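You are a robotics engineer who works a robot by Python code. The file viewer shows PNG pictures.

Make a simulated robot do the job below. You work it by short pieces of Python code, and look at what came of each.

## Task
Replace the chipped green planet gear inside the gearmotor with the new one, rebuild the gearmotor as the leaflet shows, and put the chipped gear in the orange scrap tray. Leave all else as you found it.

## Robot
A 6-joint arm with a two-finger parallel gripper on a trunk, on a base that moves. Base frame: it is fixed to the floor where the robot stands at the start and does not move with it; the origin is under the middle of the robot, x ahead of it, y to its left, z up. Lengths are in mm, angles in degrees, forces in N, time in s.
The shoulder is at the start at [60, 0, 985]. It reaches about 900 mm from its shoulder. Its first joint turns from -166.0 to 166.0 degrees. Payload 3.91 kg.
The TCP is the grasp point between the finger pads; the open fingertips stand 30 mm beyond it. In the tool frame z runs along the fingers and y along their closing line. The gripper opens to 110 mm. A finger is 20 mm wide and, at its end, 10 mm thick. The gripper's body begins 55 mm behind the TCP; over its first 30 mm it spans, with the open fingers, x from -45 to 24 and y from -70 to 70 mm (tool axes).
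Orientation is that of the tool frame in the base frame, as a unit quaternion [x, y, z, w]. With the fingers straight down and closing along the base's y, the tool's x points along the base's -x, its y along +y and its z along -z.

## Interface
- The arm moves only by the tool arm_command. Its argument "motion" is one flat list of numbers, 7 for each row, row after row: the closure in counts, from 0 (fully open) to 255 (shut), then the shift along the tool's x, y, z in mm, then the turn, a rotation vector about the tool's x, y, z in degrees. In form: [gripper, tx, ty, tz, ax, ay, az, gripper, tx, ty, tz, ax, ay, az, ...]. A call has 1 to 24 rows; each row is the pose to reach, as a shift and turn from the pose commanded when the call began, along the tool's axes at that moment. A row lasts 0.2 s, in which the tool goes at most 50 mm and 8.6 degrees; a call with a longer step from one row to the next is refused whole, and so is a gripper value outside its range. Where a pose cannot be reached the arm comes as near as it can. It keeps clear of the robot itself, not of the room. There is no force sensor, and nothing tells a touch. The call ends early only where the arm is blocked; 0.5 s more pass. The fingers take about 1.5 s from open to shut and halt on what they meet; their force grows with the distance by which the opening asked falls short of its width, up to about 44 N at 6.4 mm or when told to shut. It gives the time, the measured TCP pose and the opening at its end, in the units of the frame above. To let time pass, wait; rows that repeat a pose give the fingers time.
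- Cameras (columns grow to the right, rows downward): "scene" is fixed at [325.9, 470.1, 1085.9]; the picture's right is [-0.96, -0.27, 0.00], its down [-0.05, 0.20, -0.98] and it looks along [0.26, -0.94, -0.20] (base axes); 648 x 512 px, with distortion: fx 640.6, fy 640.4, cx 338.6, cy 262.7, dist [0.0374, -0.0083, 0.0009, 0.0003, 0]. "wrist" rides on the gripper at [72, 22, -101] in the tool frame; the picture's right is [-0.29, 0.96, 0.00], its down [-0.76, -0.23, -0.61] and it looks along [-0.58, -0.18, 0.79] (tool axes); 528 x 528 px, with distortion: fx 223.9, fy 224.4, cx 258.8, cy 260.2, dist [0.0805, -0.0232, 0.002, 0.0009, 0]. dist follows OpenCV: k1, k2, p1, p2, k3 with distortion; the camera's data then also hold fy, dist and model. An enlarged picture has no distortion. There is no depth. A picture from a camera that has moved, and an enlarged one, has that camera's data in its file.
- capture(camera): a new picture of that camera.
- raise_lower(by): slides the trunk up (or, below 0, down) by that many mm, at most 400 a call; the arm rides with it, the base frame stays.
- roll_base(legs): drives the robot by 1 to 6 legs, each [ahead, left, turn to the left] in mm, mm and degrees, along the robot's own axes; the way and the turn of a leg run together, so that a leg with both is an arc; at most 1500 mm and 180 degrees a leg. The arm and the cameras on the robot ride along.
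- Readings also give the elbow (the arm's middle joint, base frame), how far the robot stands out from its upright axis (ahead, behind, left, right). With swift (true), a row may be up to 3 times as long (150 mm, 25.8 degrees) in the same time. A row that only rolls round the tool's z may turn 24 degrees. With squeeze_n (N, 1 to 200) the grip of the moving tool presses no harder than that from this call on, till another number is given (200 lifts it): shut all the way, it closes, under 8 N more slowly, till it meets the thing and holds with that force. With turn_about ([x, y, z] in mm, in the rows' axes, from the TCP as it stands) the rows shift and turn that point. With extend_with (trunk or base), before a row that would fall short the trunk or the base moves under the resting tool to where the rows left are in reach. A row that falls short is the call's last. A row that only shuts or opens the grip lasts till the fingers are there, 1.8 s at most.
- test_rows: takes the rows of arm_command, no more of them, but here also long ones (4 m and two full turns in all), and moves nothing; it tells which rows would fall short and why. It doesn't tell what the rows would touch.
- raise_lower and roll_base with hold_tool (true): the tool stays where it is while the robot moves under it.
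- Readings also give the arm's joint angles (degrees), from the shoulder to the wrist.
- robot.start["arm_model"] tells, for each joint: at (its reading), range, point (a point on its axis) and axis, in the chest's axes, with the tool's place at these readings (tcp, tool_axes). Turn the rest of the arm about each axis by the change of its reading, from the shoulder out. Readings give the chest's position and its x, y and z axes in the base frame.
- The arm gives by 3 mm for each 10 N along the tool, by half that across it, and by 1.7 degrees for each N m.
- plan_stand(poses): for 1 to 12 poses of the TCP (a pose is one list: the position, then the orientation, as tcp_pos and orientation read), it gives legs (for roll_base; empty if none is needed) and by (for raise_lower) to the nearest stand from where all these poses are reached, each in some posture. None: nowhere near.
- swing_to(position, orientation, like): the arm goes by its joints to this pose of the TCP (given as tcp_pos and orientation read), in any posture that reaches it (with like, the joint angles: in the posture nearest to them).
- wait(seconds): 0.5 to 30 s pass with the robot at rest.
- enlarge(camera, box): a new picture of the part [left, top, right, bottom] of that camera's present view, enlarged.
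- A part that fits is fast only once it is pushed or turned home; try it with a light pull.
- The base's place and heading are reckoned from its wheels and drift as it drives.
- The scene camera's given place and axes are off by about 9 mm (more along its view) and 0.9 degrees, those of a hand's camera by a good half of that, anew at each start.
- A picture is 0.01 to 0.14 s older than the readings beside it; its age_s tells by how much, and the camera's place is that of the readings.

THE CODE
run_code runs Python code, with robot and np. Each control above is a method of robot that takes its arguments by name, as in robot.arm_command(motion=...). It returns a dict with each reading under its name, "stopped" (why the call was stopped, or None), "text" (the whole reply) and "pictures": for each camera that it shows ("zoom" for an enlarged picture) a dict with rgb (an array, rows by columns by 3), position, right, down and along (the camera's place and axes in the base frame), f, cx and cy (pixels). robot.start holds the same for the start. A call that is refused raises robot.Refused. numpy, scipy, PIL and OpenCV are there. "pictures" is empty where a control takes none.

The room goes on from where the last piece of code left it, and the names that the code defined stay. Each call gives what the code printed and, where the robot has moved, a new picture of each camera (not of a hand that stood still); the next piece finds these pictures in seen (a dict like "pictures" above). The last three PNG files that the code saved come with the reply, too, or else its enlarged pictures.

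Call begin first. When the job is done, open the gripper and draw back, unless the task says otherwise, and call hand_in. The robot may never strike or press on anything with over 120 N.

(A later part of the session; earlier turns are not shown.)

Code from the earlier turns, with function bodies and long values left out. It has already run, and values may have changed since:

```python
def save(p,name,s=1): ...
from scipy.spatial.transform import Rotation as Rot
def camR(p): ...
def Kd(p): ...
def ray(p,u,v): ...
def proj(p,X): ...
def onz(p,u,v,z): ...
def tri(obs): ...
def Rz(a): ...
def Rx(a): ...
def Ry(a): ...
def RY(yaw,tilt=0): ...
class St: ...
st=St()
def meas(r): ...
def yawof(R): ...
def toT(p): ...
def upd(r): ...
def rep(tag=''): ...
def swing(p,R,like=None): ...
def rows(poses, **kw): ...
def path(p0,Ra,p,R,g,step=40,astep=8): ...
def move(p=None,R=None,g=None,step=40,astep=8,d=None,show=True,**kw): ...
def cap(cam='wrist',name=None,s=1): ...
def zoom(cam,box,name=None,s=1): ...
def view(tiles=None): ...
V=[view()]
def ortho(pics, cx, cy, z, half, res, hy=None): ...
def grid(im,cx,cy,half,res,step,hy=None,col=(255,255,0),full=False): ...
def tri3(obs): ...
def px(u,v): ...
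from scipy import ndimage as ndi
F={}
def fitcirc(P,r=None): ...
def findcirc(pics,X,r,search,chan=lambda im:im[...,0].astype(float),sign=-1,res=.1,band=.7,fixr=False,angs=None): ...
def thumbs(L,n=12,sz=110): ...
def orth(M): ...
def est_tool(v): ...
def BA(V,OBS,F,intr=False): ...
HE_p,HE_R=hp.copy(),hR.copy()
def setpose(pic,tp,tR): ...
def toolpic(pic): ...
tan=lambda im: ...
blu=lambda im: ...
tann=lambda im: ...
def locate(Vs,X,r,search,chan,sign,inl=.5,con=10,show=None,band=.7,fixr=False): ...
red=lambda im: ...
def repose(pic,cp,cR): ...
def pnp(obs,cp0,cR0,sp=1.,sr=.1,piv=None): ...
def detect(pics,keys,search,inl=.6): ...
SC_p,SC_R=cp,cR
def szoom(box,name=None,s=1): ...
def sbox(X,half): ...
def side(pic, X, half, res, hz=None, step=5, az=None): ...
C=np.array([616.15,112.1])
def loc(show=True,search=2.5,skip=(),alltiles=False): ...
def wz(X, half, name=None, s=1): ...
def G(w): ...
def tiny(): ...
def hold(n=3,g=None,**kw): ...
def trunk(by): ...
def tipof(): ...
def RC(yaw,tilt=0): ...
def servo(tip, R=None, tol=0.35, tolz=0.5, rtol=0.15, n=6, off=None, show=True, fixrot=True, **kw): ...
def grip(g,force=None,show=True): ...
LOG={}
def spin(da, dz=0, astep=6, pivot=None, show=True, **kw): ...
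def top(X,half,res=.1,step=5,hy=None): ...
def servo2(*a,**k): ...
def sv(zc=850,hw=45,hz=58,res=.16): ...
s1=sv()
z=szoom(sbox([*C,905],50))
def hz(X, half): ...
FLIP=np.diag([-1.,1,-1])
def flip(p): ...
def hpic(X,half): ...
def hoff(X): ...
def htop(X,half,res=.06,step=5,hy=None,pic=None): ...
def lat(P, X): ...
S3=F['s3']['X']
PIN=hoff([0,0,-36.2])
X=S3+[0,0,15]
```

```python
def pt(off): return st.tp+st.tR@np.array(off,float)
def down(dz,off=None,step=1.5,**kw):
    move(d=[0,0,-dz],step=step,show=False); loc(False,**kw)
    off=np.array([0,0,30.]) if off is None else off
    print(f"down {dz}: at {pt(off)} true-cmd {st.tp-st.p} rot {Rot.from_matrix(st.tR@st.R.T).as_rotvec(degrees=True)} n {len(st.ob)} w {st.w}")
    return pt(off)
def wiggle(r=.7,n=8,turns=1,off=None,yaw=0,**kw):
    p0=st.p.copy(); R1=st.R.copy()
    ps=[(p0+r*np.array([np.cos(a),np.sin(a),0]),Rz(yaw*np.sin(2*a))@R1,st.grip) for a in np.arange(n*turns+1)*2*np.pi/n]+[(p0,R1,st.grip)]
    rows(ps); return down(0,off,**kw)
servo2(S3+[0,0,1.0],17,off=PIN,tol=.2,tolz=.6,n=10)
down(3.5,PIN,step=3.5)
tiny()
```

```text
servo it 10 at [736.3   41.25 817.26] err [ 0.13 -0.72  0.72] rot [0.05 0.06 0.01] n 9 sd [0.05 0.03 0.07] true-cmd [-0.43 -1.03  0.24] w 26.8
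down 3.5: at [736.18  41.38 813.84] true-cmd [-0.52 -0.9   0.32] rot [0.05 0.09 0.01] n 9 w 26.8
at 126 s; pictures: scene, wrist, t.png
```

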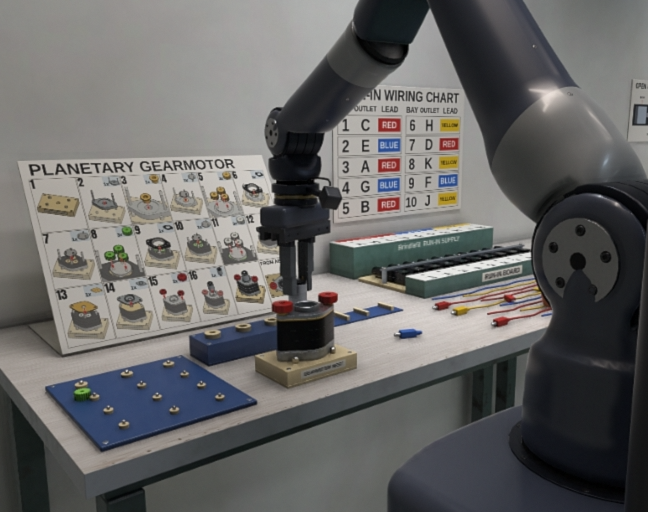

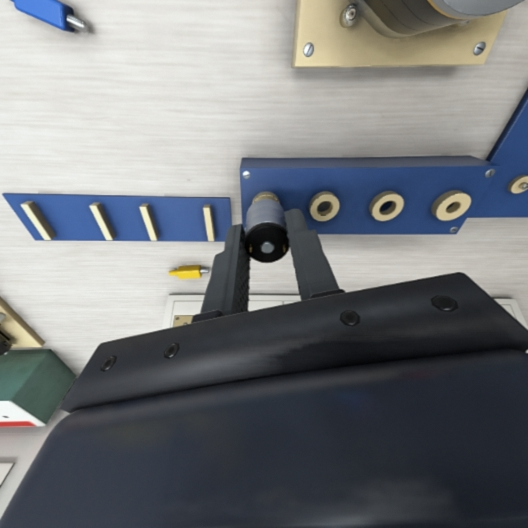

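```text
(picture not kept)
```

```python
def servo(tip,R=None,tol=.35,tolz=.5,rtol=.5,n=8,off=None,show=True,**kw):
    off=np.array([0,0,30.]) if off is None else np.array(off,float); tip=np.array(tip,float)
    if R is None: R=st.want
    elif np.isscalar(R): R=RY(R)
    st.want=R
    for i in range(n+1):
        loc(False,**kw); cur=st.tp+st.tR@off; e=tip-cur; dR=R@st.tR.T; er=Rot.from_matrix(dR).as_rotvec(degrees=True)
        ok=np.hypot(*e[:2])<tol and abs(e[2])<tolz and np.abs(er).max()<rtol
        if ok or i==n: break
        big=np.abs(er).max()>=rtol
        Rn=Rot.from_rotvec(er*(1 if np.abs(er).max()>1.2 else .6),degrees=True).as_matrix()@st.R if big else st.R
        gain=np.where(np.abs(e)>1.5,1,.65)
        dp=e*gain
        if np.linalg.norm(dp)<.75 and not big:
            # below the arm's dead band: add a little height change, within the z tolerance
            dp[2]=e[2]+(.8*tolz if e[2]>=0 else -.8*tolz)
        pn=st.p+st.R@off+dp-Rn@off
        move(pn,Rn,step=15,show=False)
    if show: print(f"servo {'ok' if ok else 'NOT ok'} it {i} at {cur} err {-e} rot {-er} n {len(st.ob)} sd {st.sd[:3]} true-cmd {st.tp-st.p} w {st.w}")
    return ok
move(d=[0,.4,0],show=False)
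down(6,PIN); down(6,PIN); down(2.5,PIN); down(1.2,PIN)
save(htop([0,0,18.7],18,.08),'a.png')
```

```text
down 6: at [735.54  41.81 807.48] true-cmd [-1.18 -0.85 -0.05] rot [ 0.04  0.07 -0.01] n 8 w 26.8
down 6: at [736.87  41.75 801.37] true-cmd [ 0.08 -0.9  -0.16] rot [ 0.03  0.01 -0.  ] n 8 w 26.8
down 2.5: at [737.02  41.9  799.62] true-cmd [ 0.28 -0.74  0.59] rot [ 0.01  0.05 -0.01] n 8 w 26.8
down 1.2: at [737.04  41.9  799.6 ] true-cmd [ 0.19 -0.72  1.78] rot [-0.01 -0.04 -0.01] n 8 w 26.8
at 130 s; pictures: scene, wrist, a.png
```

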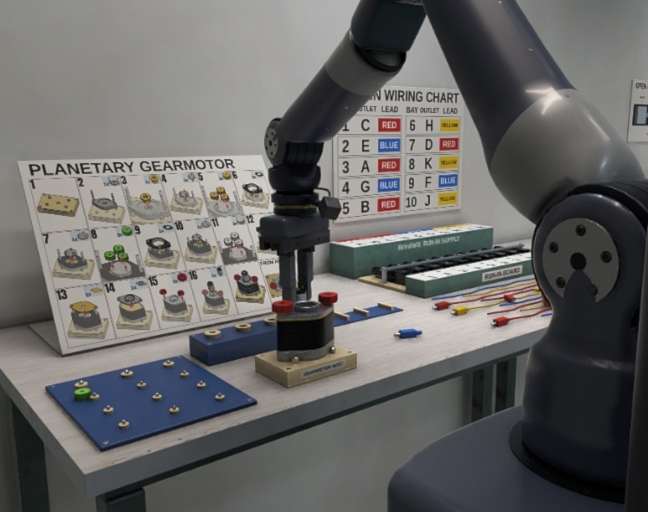

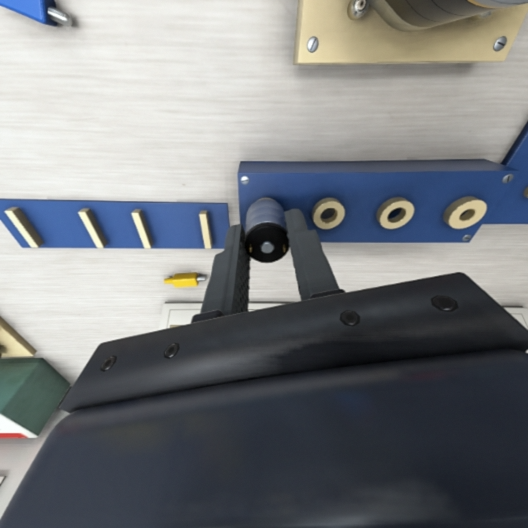

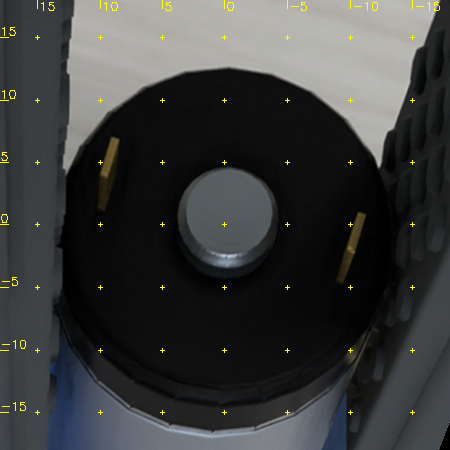

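```python
move(d=[0,0,1.1],show=False); grip(G(40)); loc(); LOG['motor_park']=(st.tp.copy(),st.tR.copy())
move(d=[0,0,40],step=15,show=False); move(d=[0,0,50],show=False)
SKIP={'s3'}
def look(cam_xy,ztip,yaw=0,tiles=True):
    # put the camera over cam_xy
    R=RY(yaw); p=np.array([cam_xy[0],cam_xy[1],0])-R@HE_p; p[2]=ztip+30
    move(p,R,show=False); loc(False,alltiles=tiles); return dict(T=st.T,cap=st.cap,tp=st.tp,tR=st.tR)
def look2(X,dist,ztip,yaw,half):
    # camera stands dist mm from X (horizontally), facing it
    a=np.radians(yaw-12); look([X[0]-dist*np.cos(a),X[1]-dist*np.sin(a)],ztip,yaw,False)
    return dict(T=[wz(X,half)],cap=st.cap,n=len(st.ob))
VV=[look2([*C,870],d,915,y,60) for d,y in ((45,0),(55,60),(55,-60))]
ims=[grid(ortho(v['T'],*C,874.7,18,.1,54),*C,18,.1,5,54) for v in VV]
save(np.vstack(ims),'a.png')
rb=lambda im:im[...,0].astype(float)
for y in (148.1,76.1):
    X,r_,L=locate(VV,[616.1,y,876.2],4.0,1.5,rb,1,inl=.3,con=3)
X,r_,L=locate(VV,[616.1,112.1,861],6.4,1.5,rb,1,inl=.3,con=3)
```

```text
grip 39.7
loc tip [736.3   42.05 835.04] yaw 16.99 | true-cmd [-0.54 -0.56 -0.09] rot [-0.03 -0.08 -0.01] n 8 maxerr 0.13 sd [0.04 0.03 0.08] w 39.7
[615.71 147.36 875.33] r 3.42 [0.07, 0.13, 0.11]
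[616.11  75.73 876.13] r 4.15 [0.01, 0.02, 0.02]
[616.05 111.65 860.91] r 6.45 [0.01, 0.04, 0.03]
at 140 s; pictures: scene, wrist, a.png
```

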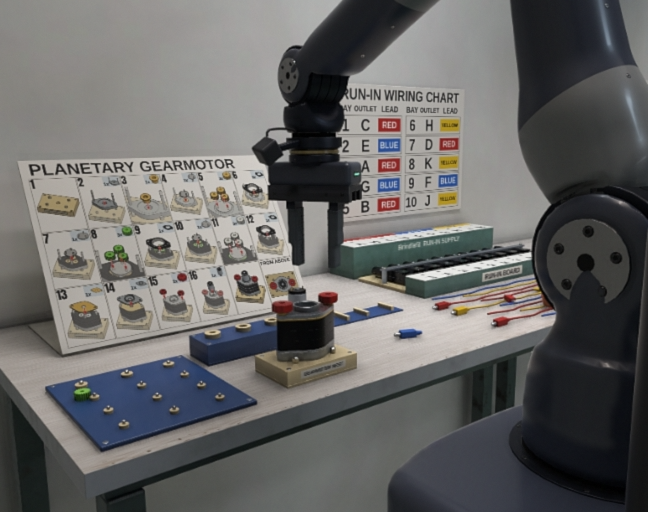

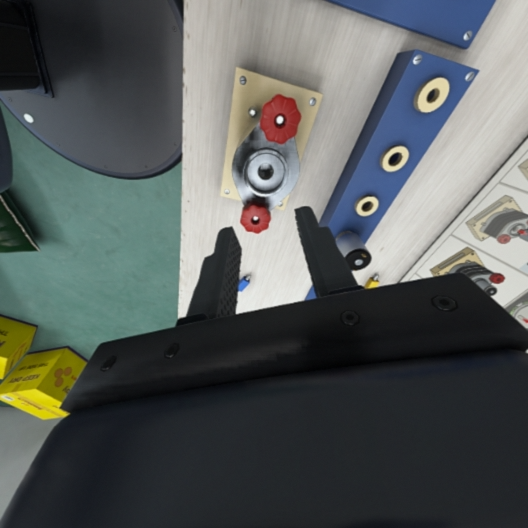

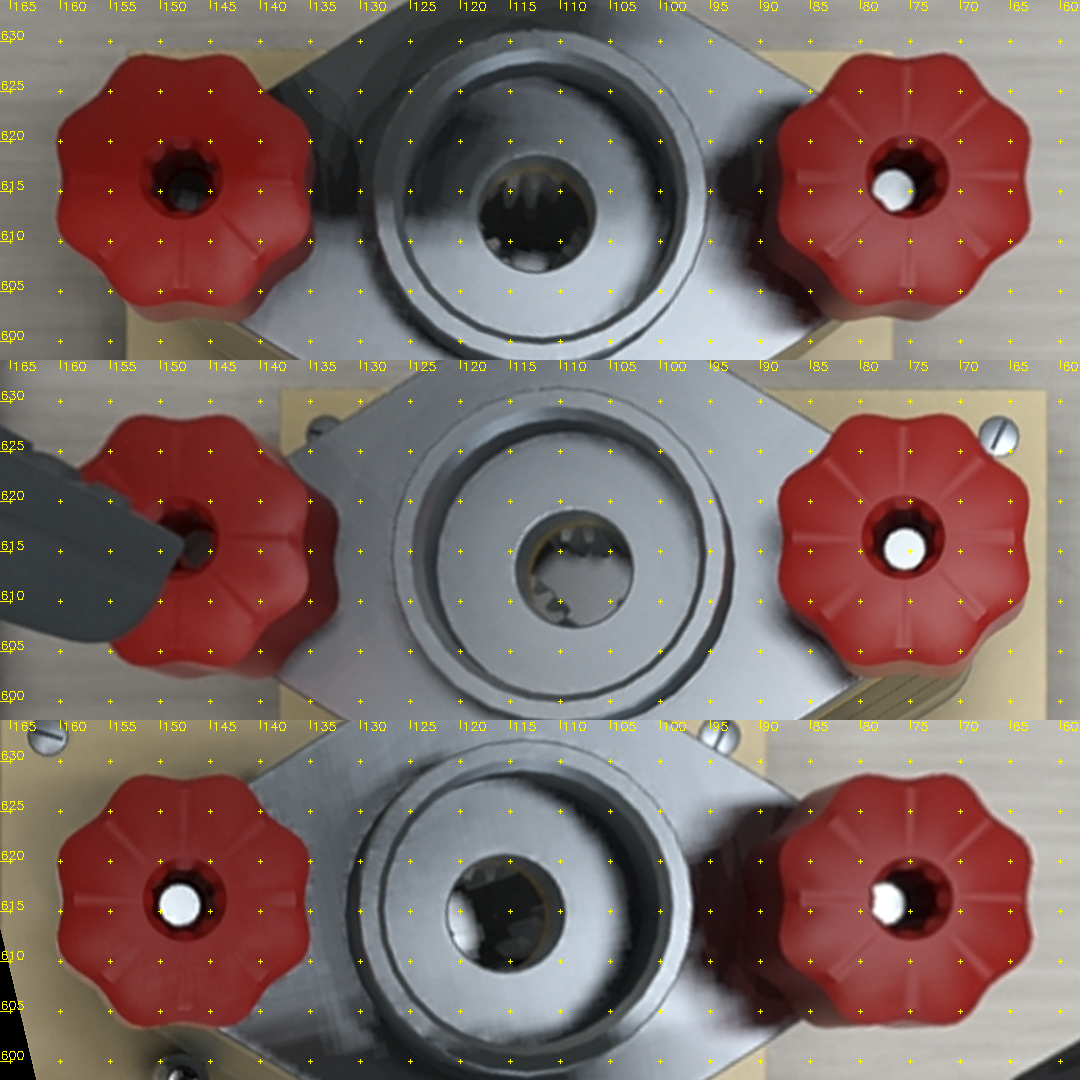

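```python
NA=np.array([616.0,147.65]); NB=np.array([616.1,75.7])
def at(xy,ztip,yaw=None,g=None,step=40,bias=None,**kw):
    R=st.R if yaw is None else (RY(yaw) if np.isscalar(yaw) else yaw)
    b=np.array([.6,.4,-.2]) if bias is None else bias
    y0,y1=yawof(st.R),yawof(R)
    p=np.array([xy[0],xy[1],ztip])+b-R@np.array([0,0,30.])
    if abs(y1-y0)>170: move((st.p+p)/2,RY((y0+y1)/2),g=g,step=step,show=False,**kw)
    move(p,R,g=g,step=step,show=False,**kw)
at(NA,890,-135,G(36)); servo([*NA,880],-135,tol=.6,tolz=1)
move(d=[0,0,-10],step=4,show=False); servo([*NA,869.9],-135,tol=.3,tolz=.4)
grip(255,200); loc()
X=np.array([*NA,870]); ims=[side(szoom(sbox(X,28)),X,28,.1,22,5)]
spin(45,astep=5,show=False); loc(); ims.append(side(szoom(sbox(X,28)),X,28,.1,22,5))
save(np.hstack(ims),'a.png'); save(htop([0,0,5],20,.08),'b.png')
```

```text
servo ok it 4 at [616.15 147.64 880.51] err [ 0.15 -0.01  0.51] rot [-0.08  0.01  0.08] n 12 sd [0.04 0.04 0.04] true-cmd [-1.53 -1.12  0.59] w 35.5
servo ok it 3 at [615.83 147.46 869.93] err [-0.17 -0.19  0.03] rot [-0.08  0.02  0.07] n 12 sd [0.04 0.04 0.04] true-cmd [-0.99 -1.36  0.14] w 35.5
grip 24.5
loc tip [615.78 147.17 870.47] yaw -134.93 | true-cmd [-1.04 -1.63  0.68] rot [-0.11  0.04  0.07] n 12 maxerr 0.14 sd [0.04 0.04 0.04] w 24.5
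loc tip [615.81 148.15 870.68] yaw -90.19 | true-cmd [-1.   -0.58  0.89] rot [-0.23  0.05 -0.19] n 11 maxerr 0.10 sd [0.05 0.04 0.06] w 24.5
at 151 s; pictures: scene, wrist, a.png, b.png
```

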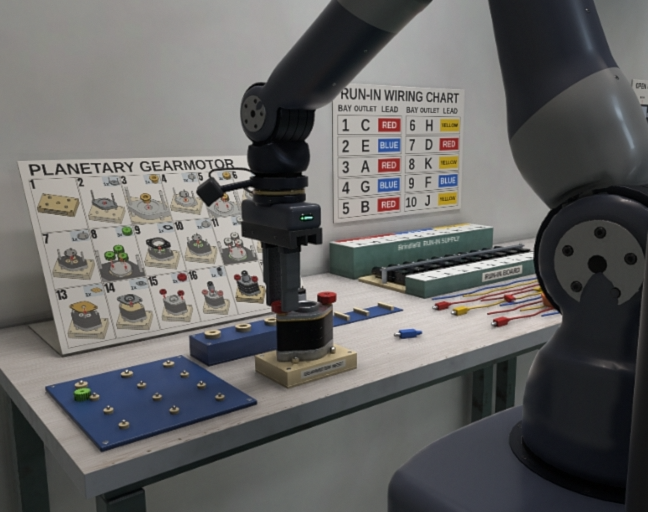

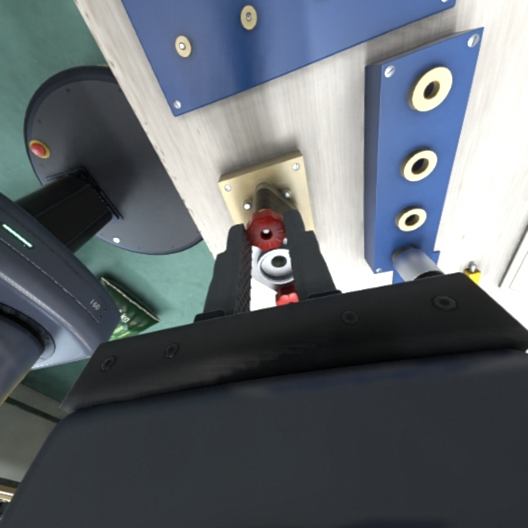

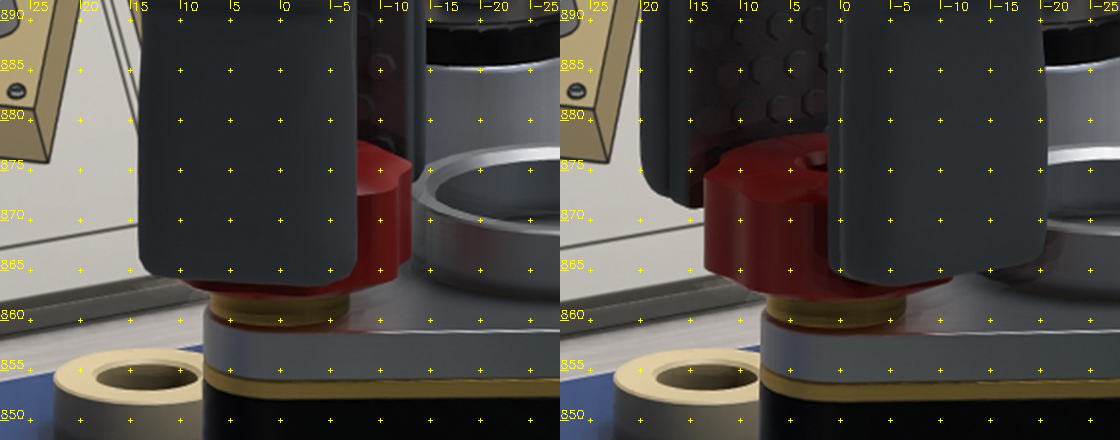

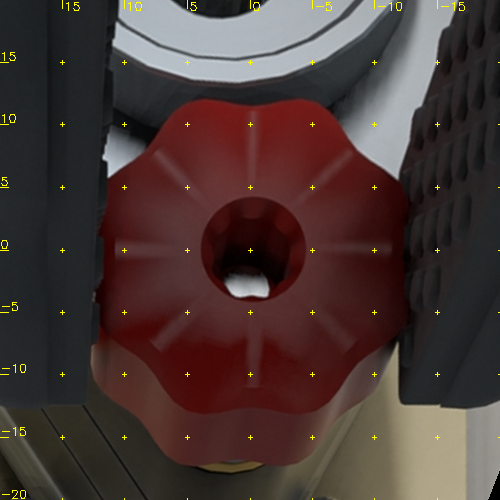

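```python
move(d=[0,0,1.0],show=False)
ims=[]
for i in range(5):
    spin(45,dz=.3,astep=7.5,show=False); loc()
    if i%2==0: ims.append(side(szoom(sbox(X,28)),X,28,.1,22,5))
save(np.hstack(ims),'a.png')
```

```text
loc tip [616.04 148.56 870.9 ] yaw -44.88 | true-cmd [-0.95 -0.29 -0.19] rot [-0.01 -0.29  0.12] n 15 maxerr 0.11 sd [0.04 0.03 0.05] w 24.5
loc tip [615.93 148.58 870.96] yaw 0.10 | true-cmd [-1.05 -0.36 -0.42] rot [ 0.17 -0.28  0.1 ] n 18 maxerr 0.11 sd [0.04 0.03 0.04] w 24.5
loc tip [615.67 148.69 871.33] yaw 45.22 | true-cmd [-1.14 -0.31 -0.36] rot [0.27 0.05 0.22] n 17 maxerr 0.10 sd [0.04 0.03 0.04] w 24.5
loc tip [615.52 148.59 871.5 ] yaw 89.83 | true-cmd [-1.26 -0.39 -0.49] rot [ 0.23  0.11 -0.17] n 13 maxerr 0.13 sd [0.05 0.04 0.05] w 24.5
loc tip [615.36 148.51 871.46] yaw 135.10 | true-cmd [-1.43 -0.37 -0.82] rot [0.05 0.09 0.1 ] n 17 maxerr 0.12 sd [0.04 0.03 0.06] w 24.5
at 158 s; pictures: scene, wrist, a.png
```

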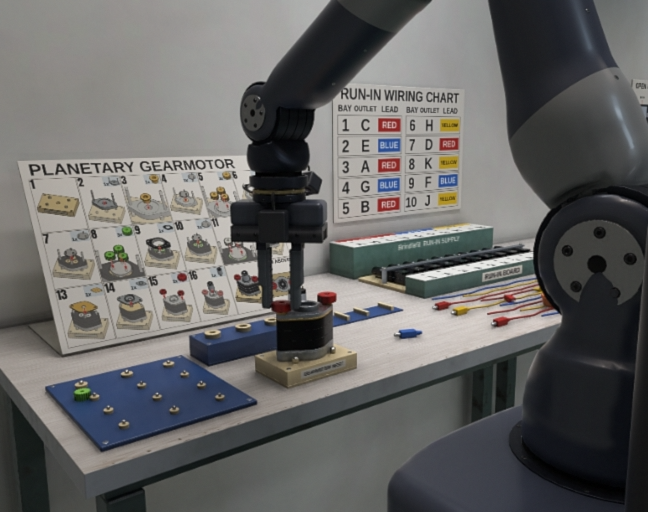

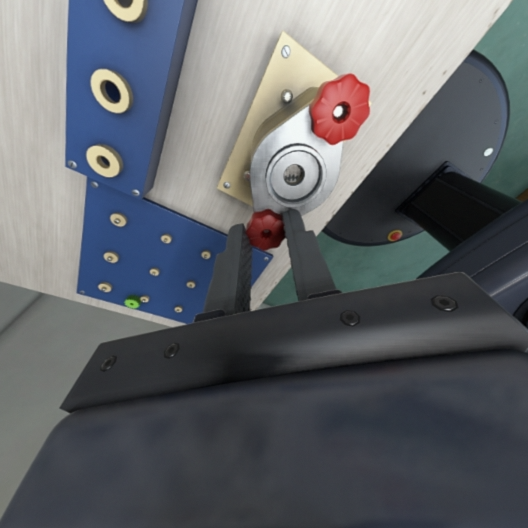

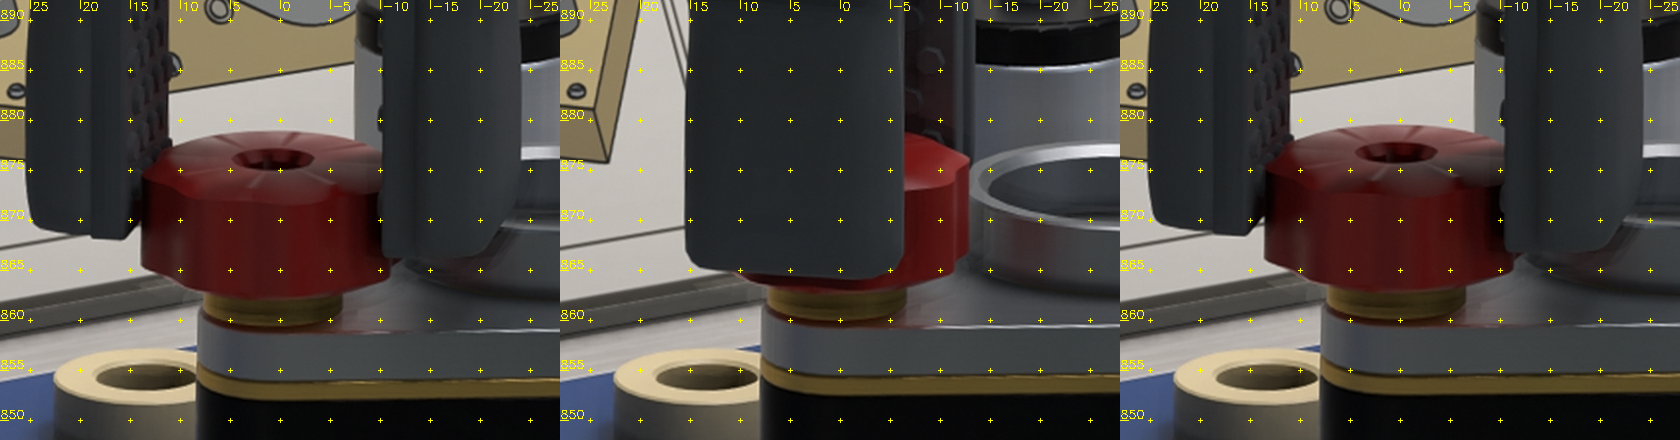

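```python
def sideraw(pic,X,half,res,hz):
    X=np.array(X,float); d=X-pic['position']; d[2]=0; d/=np.linalg.norm(d)
    M=np.array([[0,0,1.],[-d[1],d[0],0],-d]); M[2]=np.cross(M[0],M[1])
    q=dict(pic); q['position']=M@(pic['position']-np.array([X[0],X[1],0]))
    for k in('right','down','along'): q[k]=M@pic[k]
    return ortho(q,X[2],0,0,hz,res,half)
def nutz(N,pic=None):
    X=np.array([*N,870]); pic=pic or szoom(sbox(X,28)); im=sideraw(pic,X,3,.05,22).astype(float)
    rd=(im[...,0]/(im.sum(2)+20)).mean(1); z=892-(np.arange(len(rd))+.5)*.05
    k=np.where(rd>.5)[0]
    return (round(z[k[0]],2),round(z[k[-1]],2)),side(pic,X,22,.11,20,5)
def roll(yaw,dz=0,astep=20):
    y0=yawof(st.R); spin(yaw-y0,dz=dz,astep=astep,show=False)
turned={'A':270,'B':0}
def unscrew(N,key,ztip):
    servo([*N,ztip],-135,tol=.45,tolz=.5,show=False); grip(255,200,show=False); loc(False); z0=st.tip[2]; w=st.w
    move(d=[0,0,.6+(st.tp-st.p)[2]],show=False)
    roll(0,.5,10); loc(False); z1=st.tip[2]; roll(135,.5,10); loc(False); turned[key]+=270
    print(key,turned[key],'w',w,st.w,'z',round(z0,2),round(z1,2),round(st.tip[2],2),'xy',st.tip[:2],'true-cmd',st.tp-st.p)
def rewind(N):
    grip(G(34),show=False); zz,im=nutz(N); print('  nut top/bottom',zz); roll(-135); return im
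NA=np.array([615.9,148.2])
print('B',nutz(NB)[0])
ims=[rewind(NA)]
for i in range(2):
    unscrew(NA,'A',870.3+.7*i); ims.append(rewind(NA))
save(np.hstack(ims),'a.png')
```

```text
B (np.float64(877.28), np.float64(858.52))
  nut top/bottom (np.float64(876.08), np.float64(862.92))
A 540 w 24.6 24.6 z 869.71 870.08 870.65 xy [615.71 148.22] true-cmd [-1.08 -0.9  -0.66]
  nut top/bottom (np.float64(878.28), np.float64(859.98))
A 810 w 24.4 24.6 z 870.35 870.75 871.12 xy [617.   148.26] true-cmd [-0.8  -0.74 -0.83]
  nut top/bottom (np.float64(879.08), np.float64(864.58))
at 194 s; pictures: scene, wrist, a.png
```

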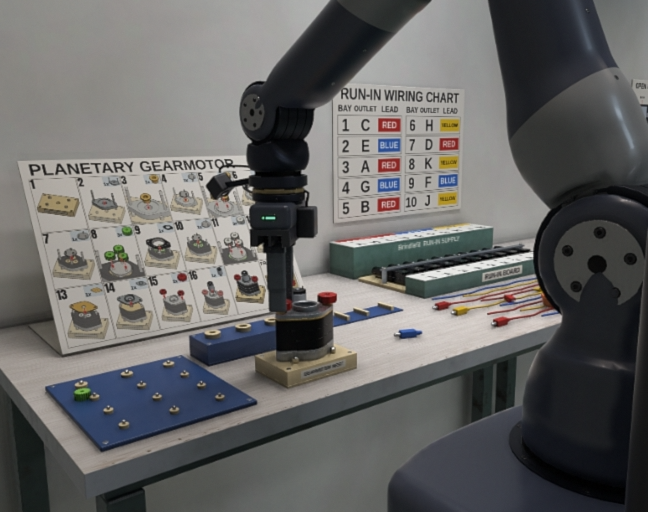

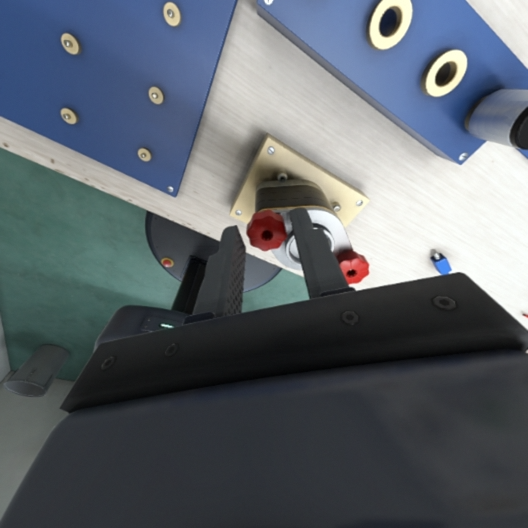

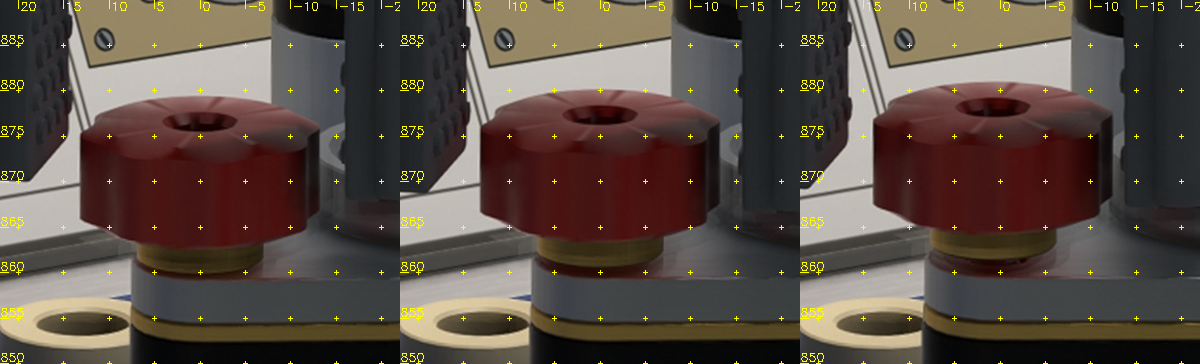

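```python
def nutz(N,pic=None,zc=870):
    X=np.array([*N,zc]); pic=pic or szoom(sbox(X,28)); im=sideraw(pic,X,3,.05,22).astype(float)
    rd=(im[...,0]/(im.sum(2)+10)).mean(1); gr=(im[...,1]/(im[...,0]+3)).mean(1); z=zc+22-(np.arange(len(rd))+.5)*.05
    i=int(np.argmax(ndi.uniform_filter1d(rd,80)))
    while i<len(z)-1 and gr[i]<.5: i+=1
    return round(float(z[i]),2),side(pic,X,20,.125,20,5)
def cycle(N,key):
    ztip=869.6+turned[key]/360
    servo([*N,ztip],-135,tol=.5,tolz=.5,show=False); grip(255,200,show=False); loc(False); z0=st.tip[2]; w=st.w
    move(d=[0,0,.5+(st.tp-st.p)[2]],show=False)
    roll(135,.9,10); turned[key]+=270
    move(d=[0,0,1.0],show=False); loc(False); rise=st.tip[2]-z0
    print(key,turned[key],'w',w,st.w,'z0',round(z0,2),'rise',round(rise,2),'xy',st.tip[:2],'true-cmd',st.tp-st.p)
    return rise
def rewind(N):
    grip(G(34),show=False); zz,im=nutz(N); print('  nut body bottom',zz); roll(-135); return im
ims=[]
for i in range(5):
    rise=cycle(NA,'A')
    if rise>1.7: ims.append(nutz(NA)[1]); print('maybe free'); break
    move(d=[0,0,-1.2],show=False); ims.append(rewind(NA))
save(np.hstack(ims),'a.png')
```

```text
A 1080 w 24.4 24.4 z0 872.17 rise 1.19 xy [616.51 147.82] true-cmd [-1.25 -1.22 -1.21]
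  nut body bottom 865.12
A 1350 w 24.5 24.5 z0 871.84 rise 0.95 xy [615.69 148.32] true-cmd [-1.4  -0.75 -1.45]
  nut body bottom 865.67
A 1620 w 24.7 24.7 z0 872.93 rise 2.16 xy [616.28 148.71] true-cmd [-0.78 -0.75 -0.24]
maybe free
at 233 s; pictures: scene, wrist, a.png
```

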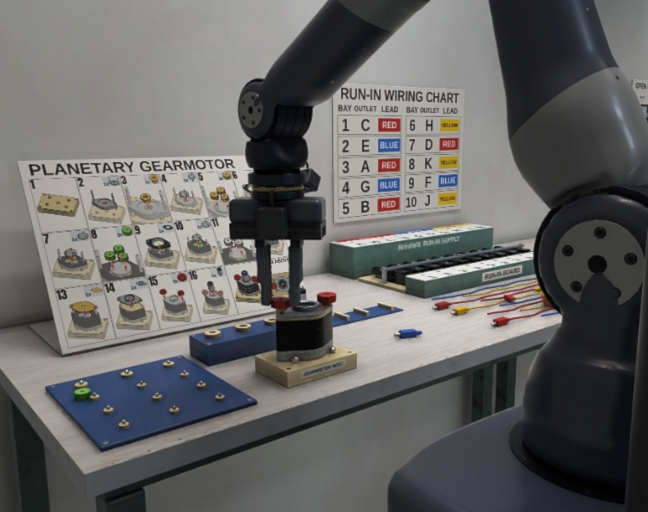

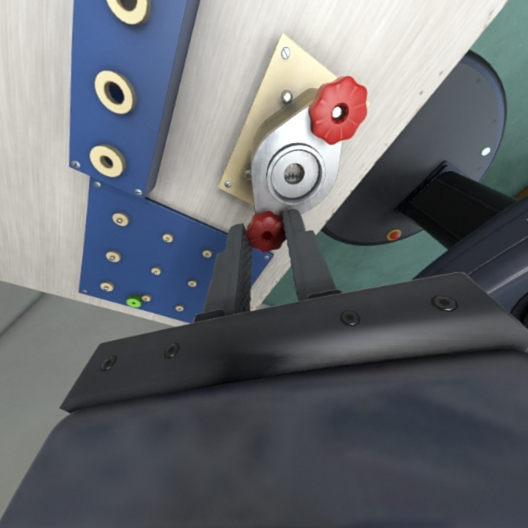

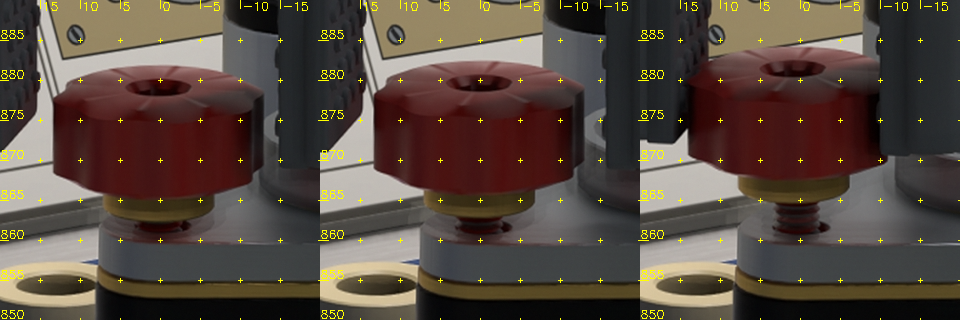

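```python
down(-3); ims=[nutz(NA)[1]]
e=(st.tp-st.p)[2]
if e>-1.2:
    down(-12,step=2); X=np.array([*NA,878]); ims=[side(szoom(sbox(X,28)),X,22,.06,24,2)]
    LOG['nutA_up']=(st.tp.copy(),st.tR.copy())
    ims.append(htop([0,0,6],24,.06,5,20))
save(np.hstack(ims),'a.png')
```

```text
down -3: at [616.38 148.7  878.08] true-cmd [-0.7  -0.77 -0.26] rot [-0.18  0.23 -0.09] n 17 w 24.7
down -12: at [616.13 148.54 889.59] true-cmd [-0.95 -0.92 -0.75] rot [-0.18  0.22 -0.09] n 16 w 24.7
at 235 s; pictures: scene, wrist, a.png
```

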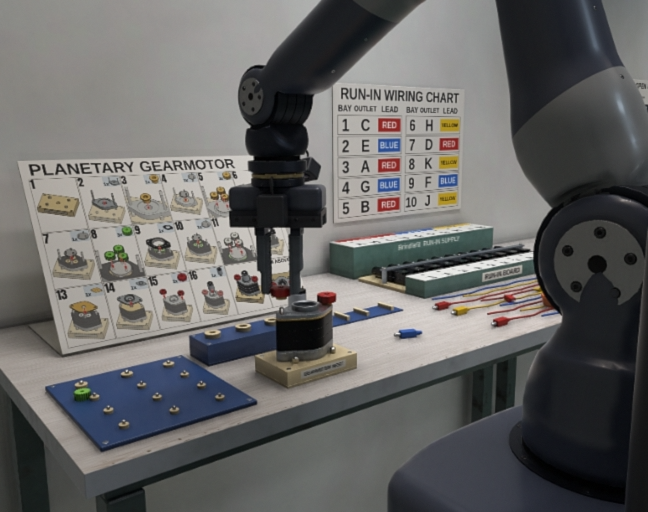

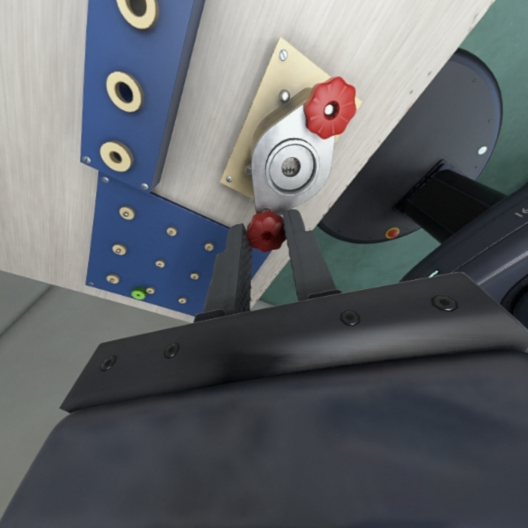

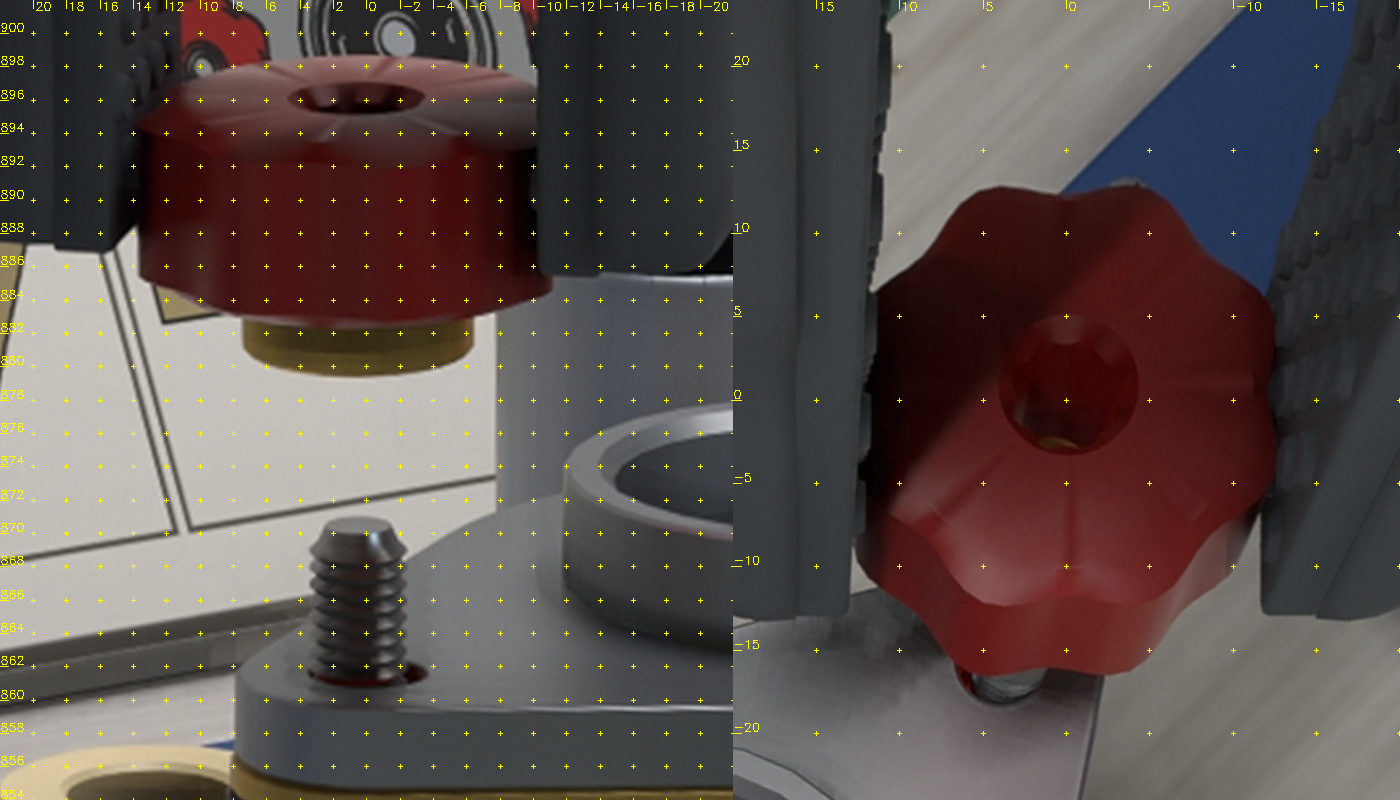

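```python
def carry(xy,zsafe,yaw,zend,off=None):
    # up to zsafe (fingertips), across, down to zend
    if tipof()[2]<zsafe-1: move(d=[0,0,zsafe-tipof()[2]],step=20,show=False)
    o=np.zeros(2) if off is None else (RY(yaw)@np.array(off))[:2]
    at(np.array(xy[:2])-o,max(zsafe,tipof()[2]),yaw,step=30)
    at(np.array(xy[:2])-o,zend,yaw,step=25)
OFF=hoff([.7,0,-8.6]); P=F['p30']['X']
carry(P,905,0,P[2]+8.6+12,OFF)
servo(P+[0,0,7],0,off=OFF,tol=.5,tolz=.8)
X=P+[0,0,8]; ims=[side(szoom(sbox(X,20)),X,20,.07,18,2)]
down(6,OFF); down(1.5,OFF)
ims.append(side(szoom(sbox(X,20)),X,20,.07,18,2)); save(np.hstack(ims),'a.png')
```

```text
servo ok it 2 at [728.99 252.13 795.24] err [-0.34  0.04 -0.61] rot [0.07 0.21 0.26] n 12 sd [0.01 0.01 0.01] true-cmd [-1.5   0.49 -0.79] w 24.7
down 6: at [729.51 251.75 788.55] true-cmd [-0.94  0.12 -1.47] rot [0.05 0.27 0.26] n 12 w 24.7
down 1.5: at [729.64 251.75 788.41] true-cmd [-0.86  0.1  -0.11] rot [0.09 0.2  0.26] n 12 w 24.7
at 243 s; pictures: scene, wrist, a.png
```

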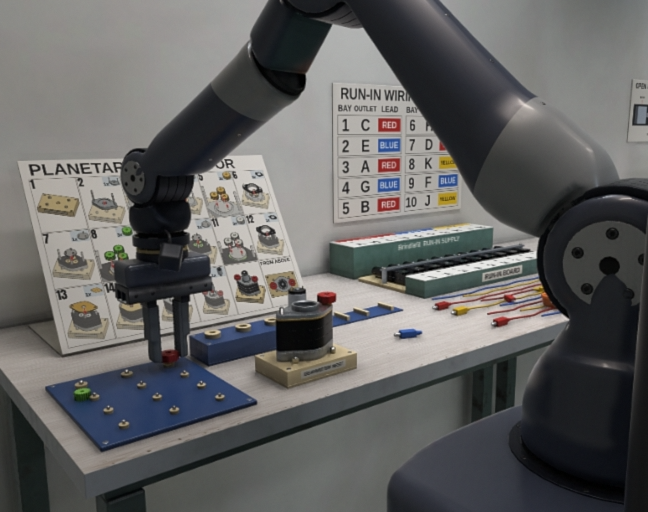

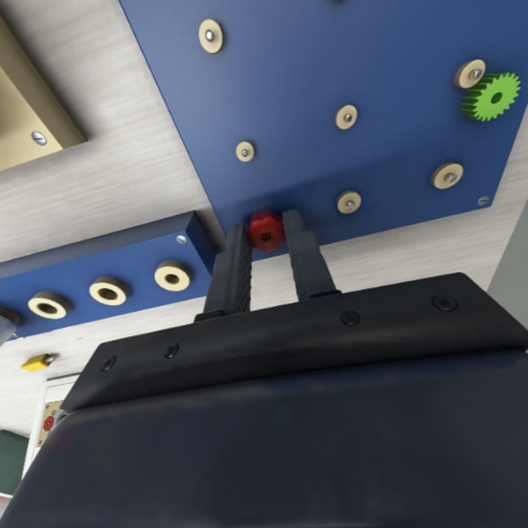

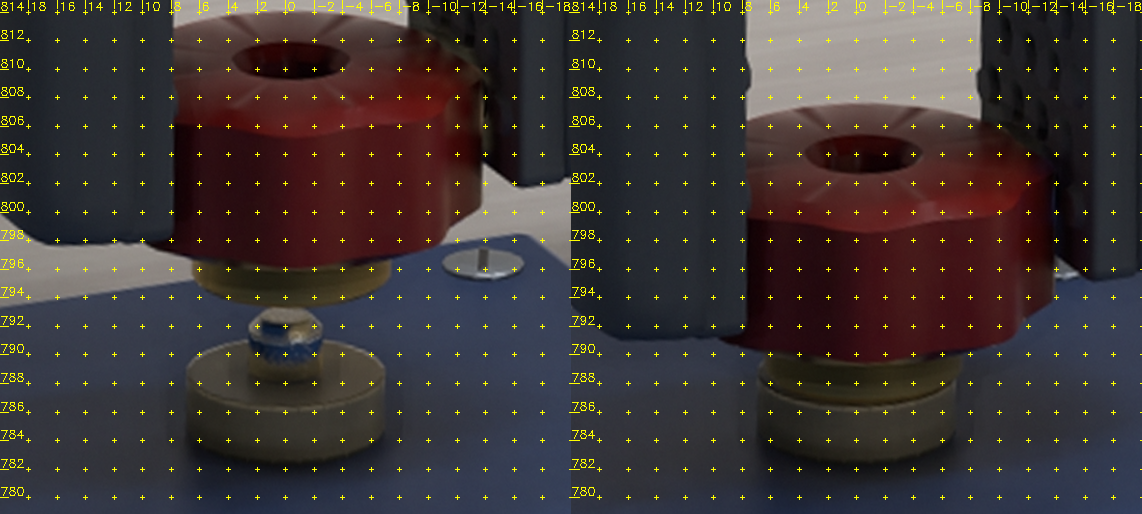

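```python
move(d=[0,0,.6],show=False); grip(G(36)); loc(); LOG['nutA_park']=(st.tp.copy(),st.tR.copy())
move(d=[0,0,20],step=10,show=False); move(d=[0,0,95],show=False)
del_keys=['p30','s3']
FALL=dict(F)
for k in del_keys: F.pop(k,None)
VV=[look2([*C,870],d,915,y,60) for d,y in ((45,0),(55,-60),(55,60))]
X,r_,L=locate(VV,[616.1,76,876.2],4.1,1.5,rb,1,inl=.3,con=3); NB=X[:2]
X,r_,L=locate(VV,[616.1,112.1,861],6.4,1.5,rb,1,inl=.3,con=3)
X,r_,L=locate(VV,[616.1,148.3,870.5],1.9,1.5,rb,-1,inl=.3,con=3)
save(np.vstack([grid(ortho(v['T'],*C,874.7,18,.1,54),*C,18,.1,5,54) for v in VV[:2]]),'a.png')
```

```text
grip 35.3
loc tip [729.3  251.37 797.09] yaw -0.24 | true-cmd [-0.47 -0.23 -0.64] rot [ 0.01  0.31 -0.24] n 12 maxerr 0.10 sd [0.01 0.01 0.01] w 35.3
[617.39  76.88 876.12] r 4.15 [0.01, 0.03, 0.02]
[616.55 112.52 861.3 ] r 6.45 [0.0, 0.04, 0.04]
[616.57 148.84 867.66] r 2.25 [0.73, 0.47, 0.44]
at 253 s; pictures: scene, wrist, a.png
```

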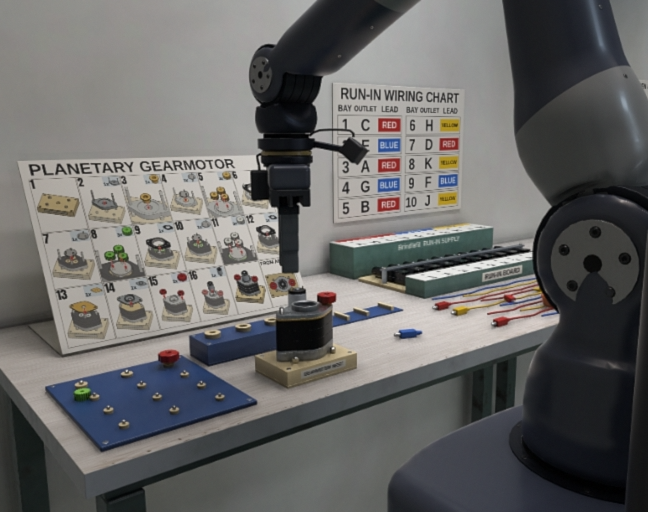

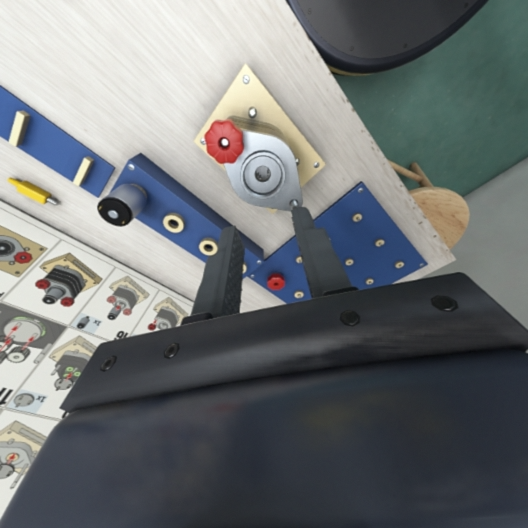

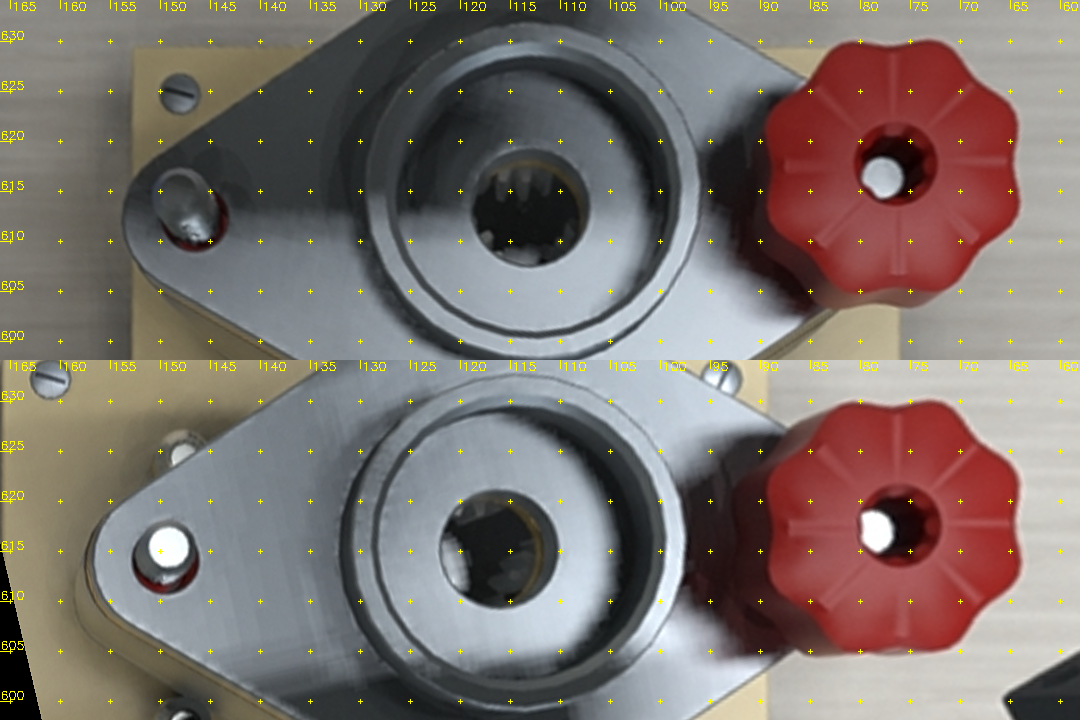

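```python
at(NB,890,-135,G(36)); servo([*NB,880],-135,tol=.8,tolz=1)
move(d=[0,0,-10],step=4,show=False)
def cycle(N,key):
    ztip=869.8+turned[key]/360*.85
    servo([*N,ztip],-135,tol=.5,tolz=.5,show=False); grip(255,200,show=False); loc(False); z0=st.tip[2]; w=st.w
    move(d=[0,0,.5+(st.tp-st.p)[2]],show=False)
    roll(135,.9,10); turned[key]+=270
    if turned[key]>1100: move(d=[0,0,1.0],show=False)
    loc(False); rise=st.tip[2]-z0
    print(key,turned[key],'w',w,st.w,'z0',round(z0,2),'rise',round(rise,2),'xy',st.tip[:2],'true-cmd',st.tp-st.p)
    return rise
ims=[]
for i in range(6):
    rise=cycle(NB,'B'); NB=(NB+st.tip[:2])/2
    if rise>1.7 and turned['B']>1100: ims.append(nutz(NB)[1]); print('maybe free'); break
    move(d=[0,0,-.6],show=False); ims.append(rewind(NB))
save(np.hstack(ims),'a.png')
```

```text
servo ok it 1 at [617.38  76.97 880.19] err [-0.01  0.09  0.19] rot [ 0.14  0.14 -0.11] n 6 sd [0.07 0.09 0.1 ] true-cmd [-1.49 -0.74  0.12] w 35.3
B 270 w 24.4 24.4 z0 870.27 rise 0.92 xy [616.68  76.6 ] true-cmd [-1.46 -1.07 -0.48]
  nut body bottom 862.92
B 540 w 24.7 24.7 z0 870.08 rise 0.92 xy [617.19  76.71] true-cmd [-1.13 -1.2  -0.48]
  nut body bottom 863.58
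B 810 w 24.8 24.6 z0 871.62 rise 1.52 xy [617.34  77.32] true-cmd [-1.43 -0.73  0.12]
  nut body bottom 864.27
B 1080 w 24.7 24.7 z0 871.33 rise 1.29 xy [617.25  77.12] true-cmd [-0.94 -1.08 -0.11]
  nut body bottom 864.98
B 1350 w 24.6 24.6 z0 871.98 rise 1.46 xy [617.07  76.94] true-cmd [-1.1  -1.28 -0.94]
  nut body bottom 865.67
B 1620 w 24.7 24.7 z0 873.01 rise 2.16 xy [618.47  77.07] true-cmd [-0.43 -1.43 -0.24]
maybe free
at 336 s; pictures: scene, wrist, a.png
```

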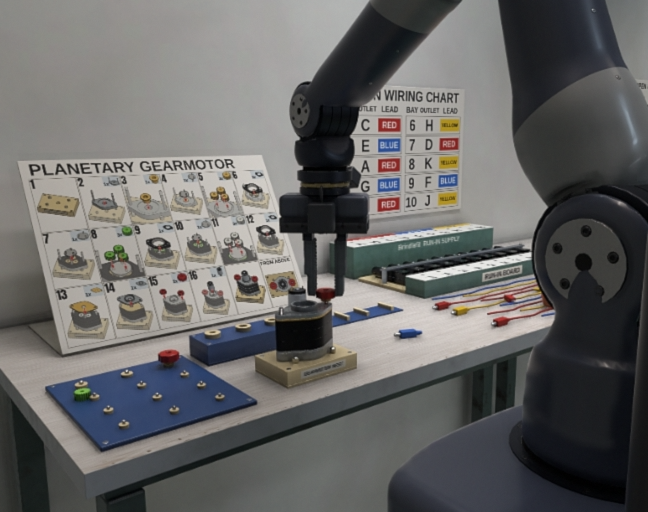

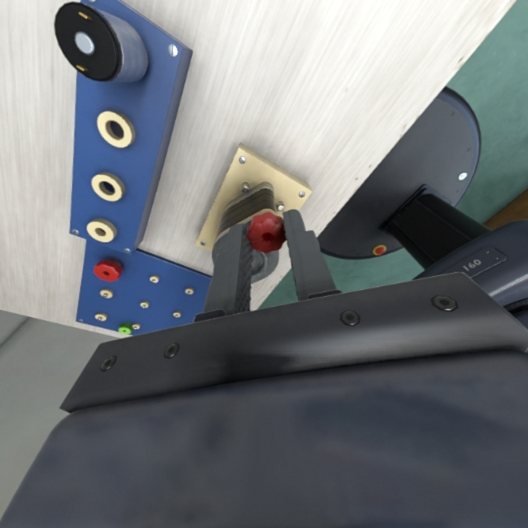

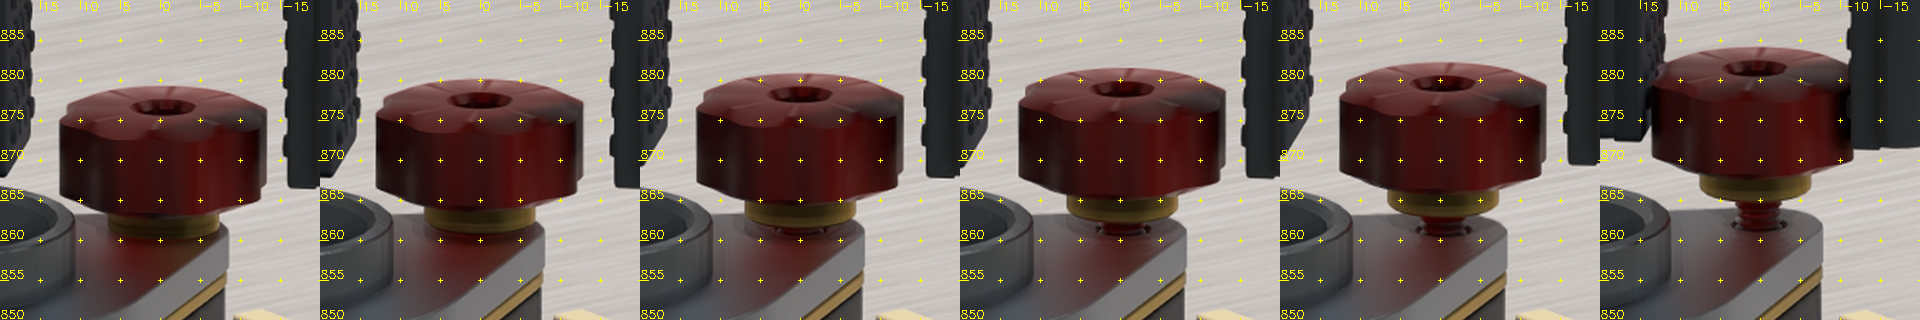

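```python
down(-3); e=(st.tp-st.p)[2]; ims=[sv()]
if e>-1.2:
    down(-12,step=2); ims=[sv(),htop([0,0,5.1],29,.08,5,20)]
    LOG['nutB_up']=(st.tp.copy(),st.tR.copy())
    def hcirc(X,r,search=1.5,chan=rb,sign=1,**k):
        pic=hpic(X,r+search+4); o=findcirc(pic,np.array(X,float),r,search,chan,sign,res=.05,**k)
        if o: print('in hand',o['X'],'r %.2f inl %.2f con %.0f'%(o['r'],o['inl'],o['con']))
        return o
    hcirc([0,0,6.6],4.15)
save(np.hstack(ims),'a.png')
```

```text
down -3: at [617.27  77.04 878.47] true-cmd [-1.64 -1.55  0.05] rot [ 0.1  -0.04  0.15] n 16 w 24.7
down -12: at [616.75  77.58 891.41] true-cmd [-2.12 -1.01  1.  ] rot [0.11 0.02 0.07] n 17 w 24.7
in hand [ 1.35 -0.11  6.6 ] r 4.16 inl 0.67 con 38
at 339 s; pictures: scene, wrist, a.png
```

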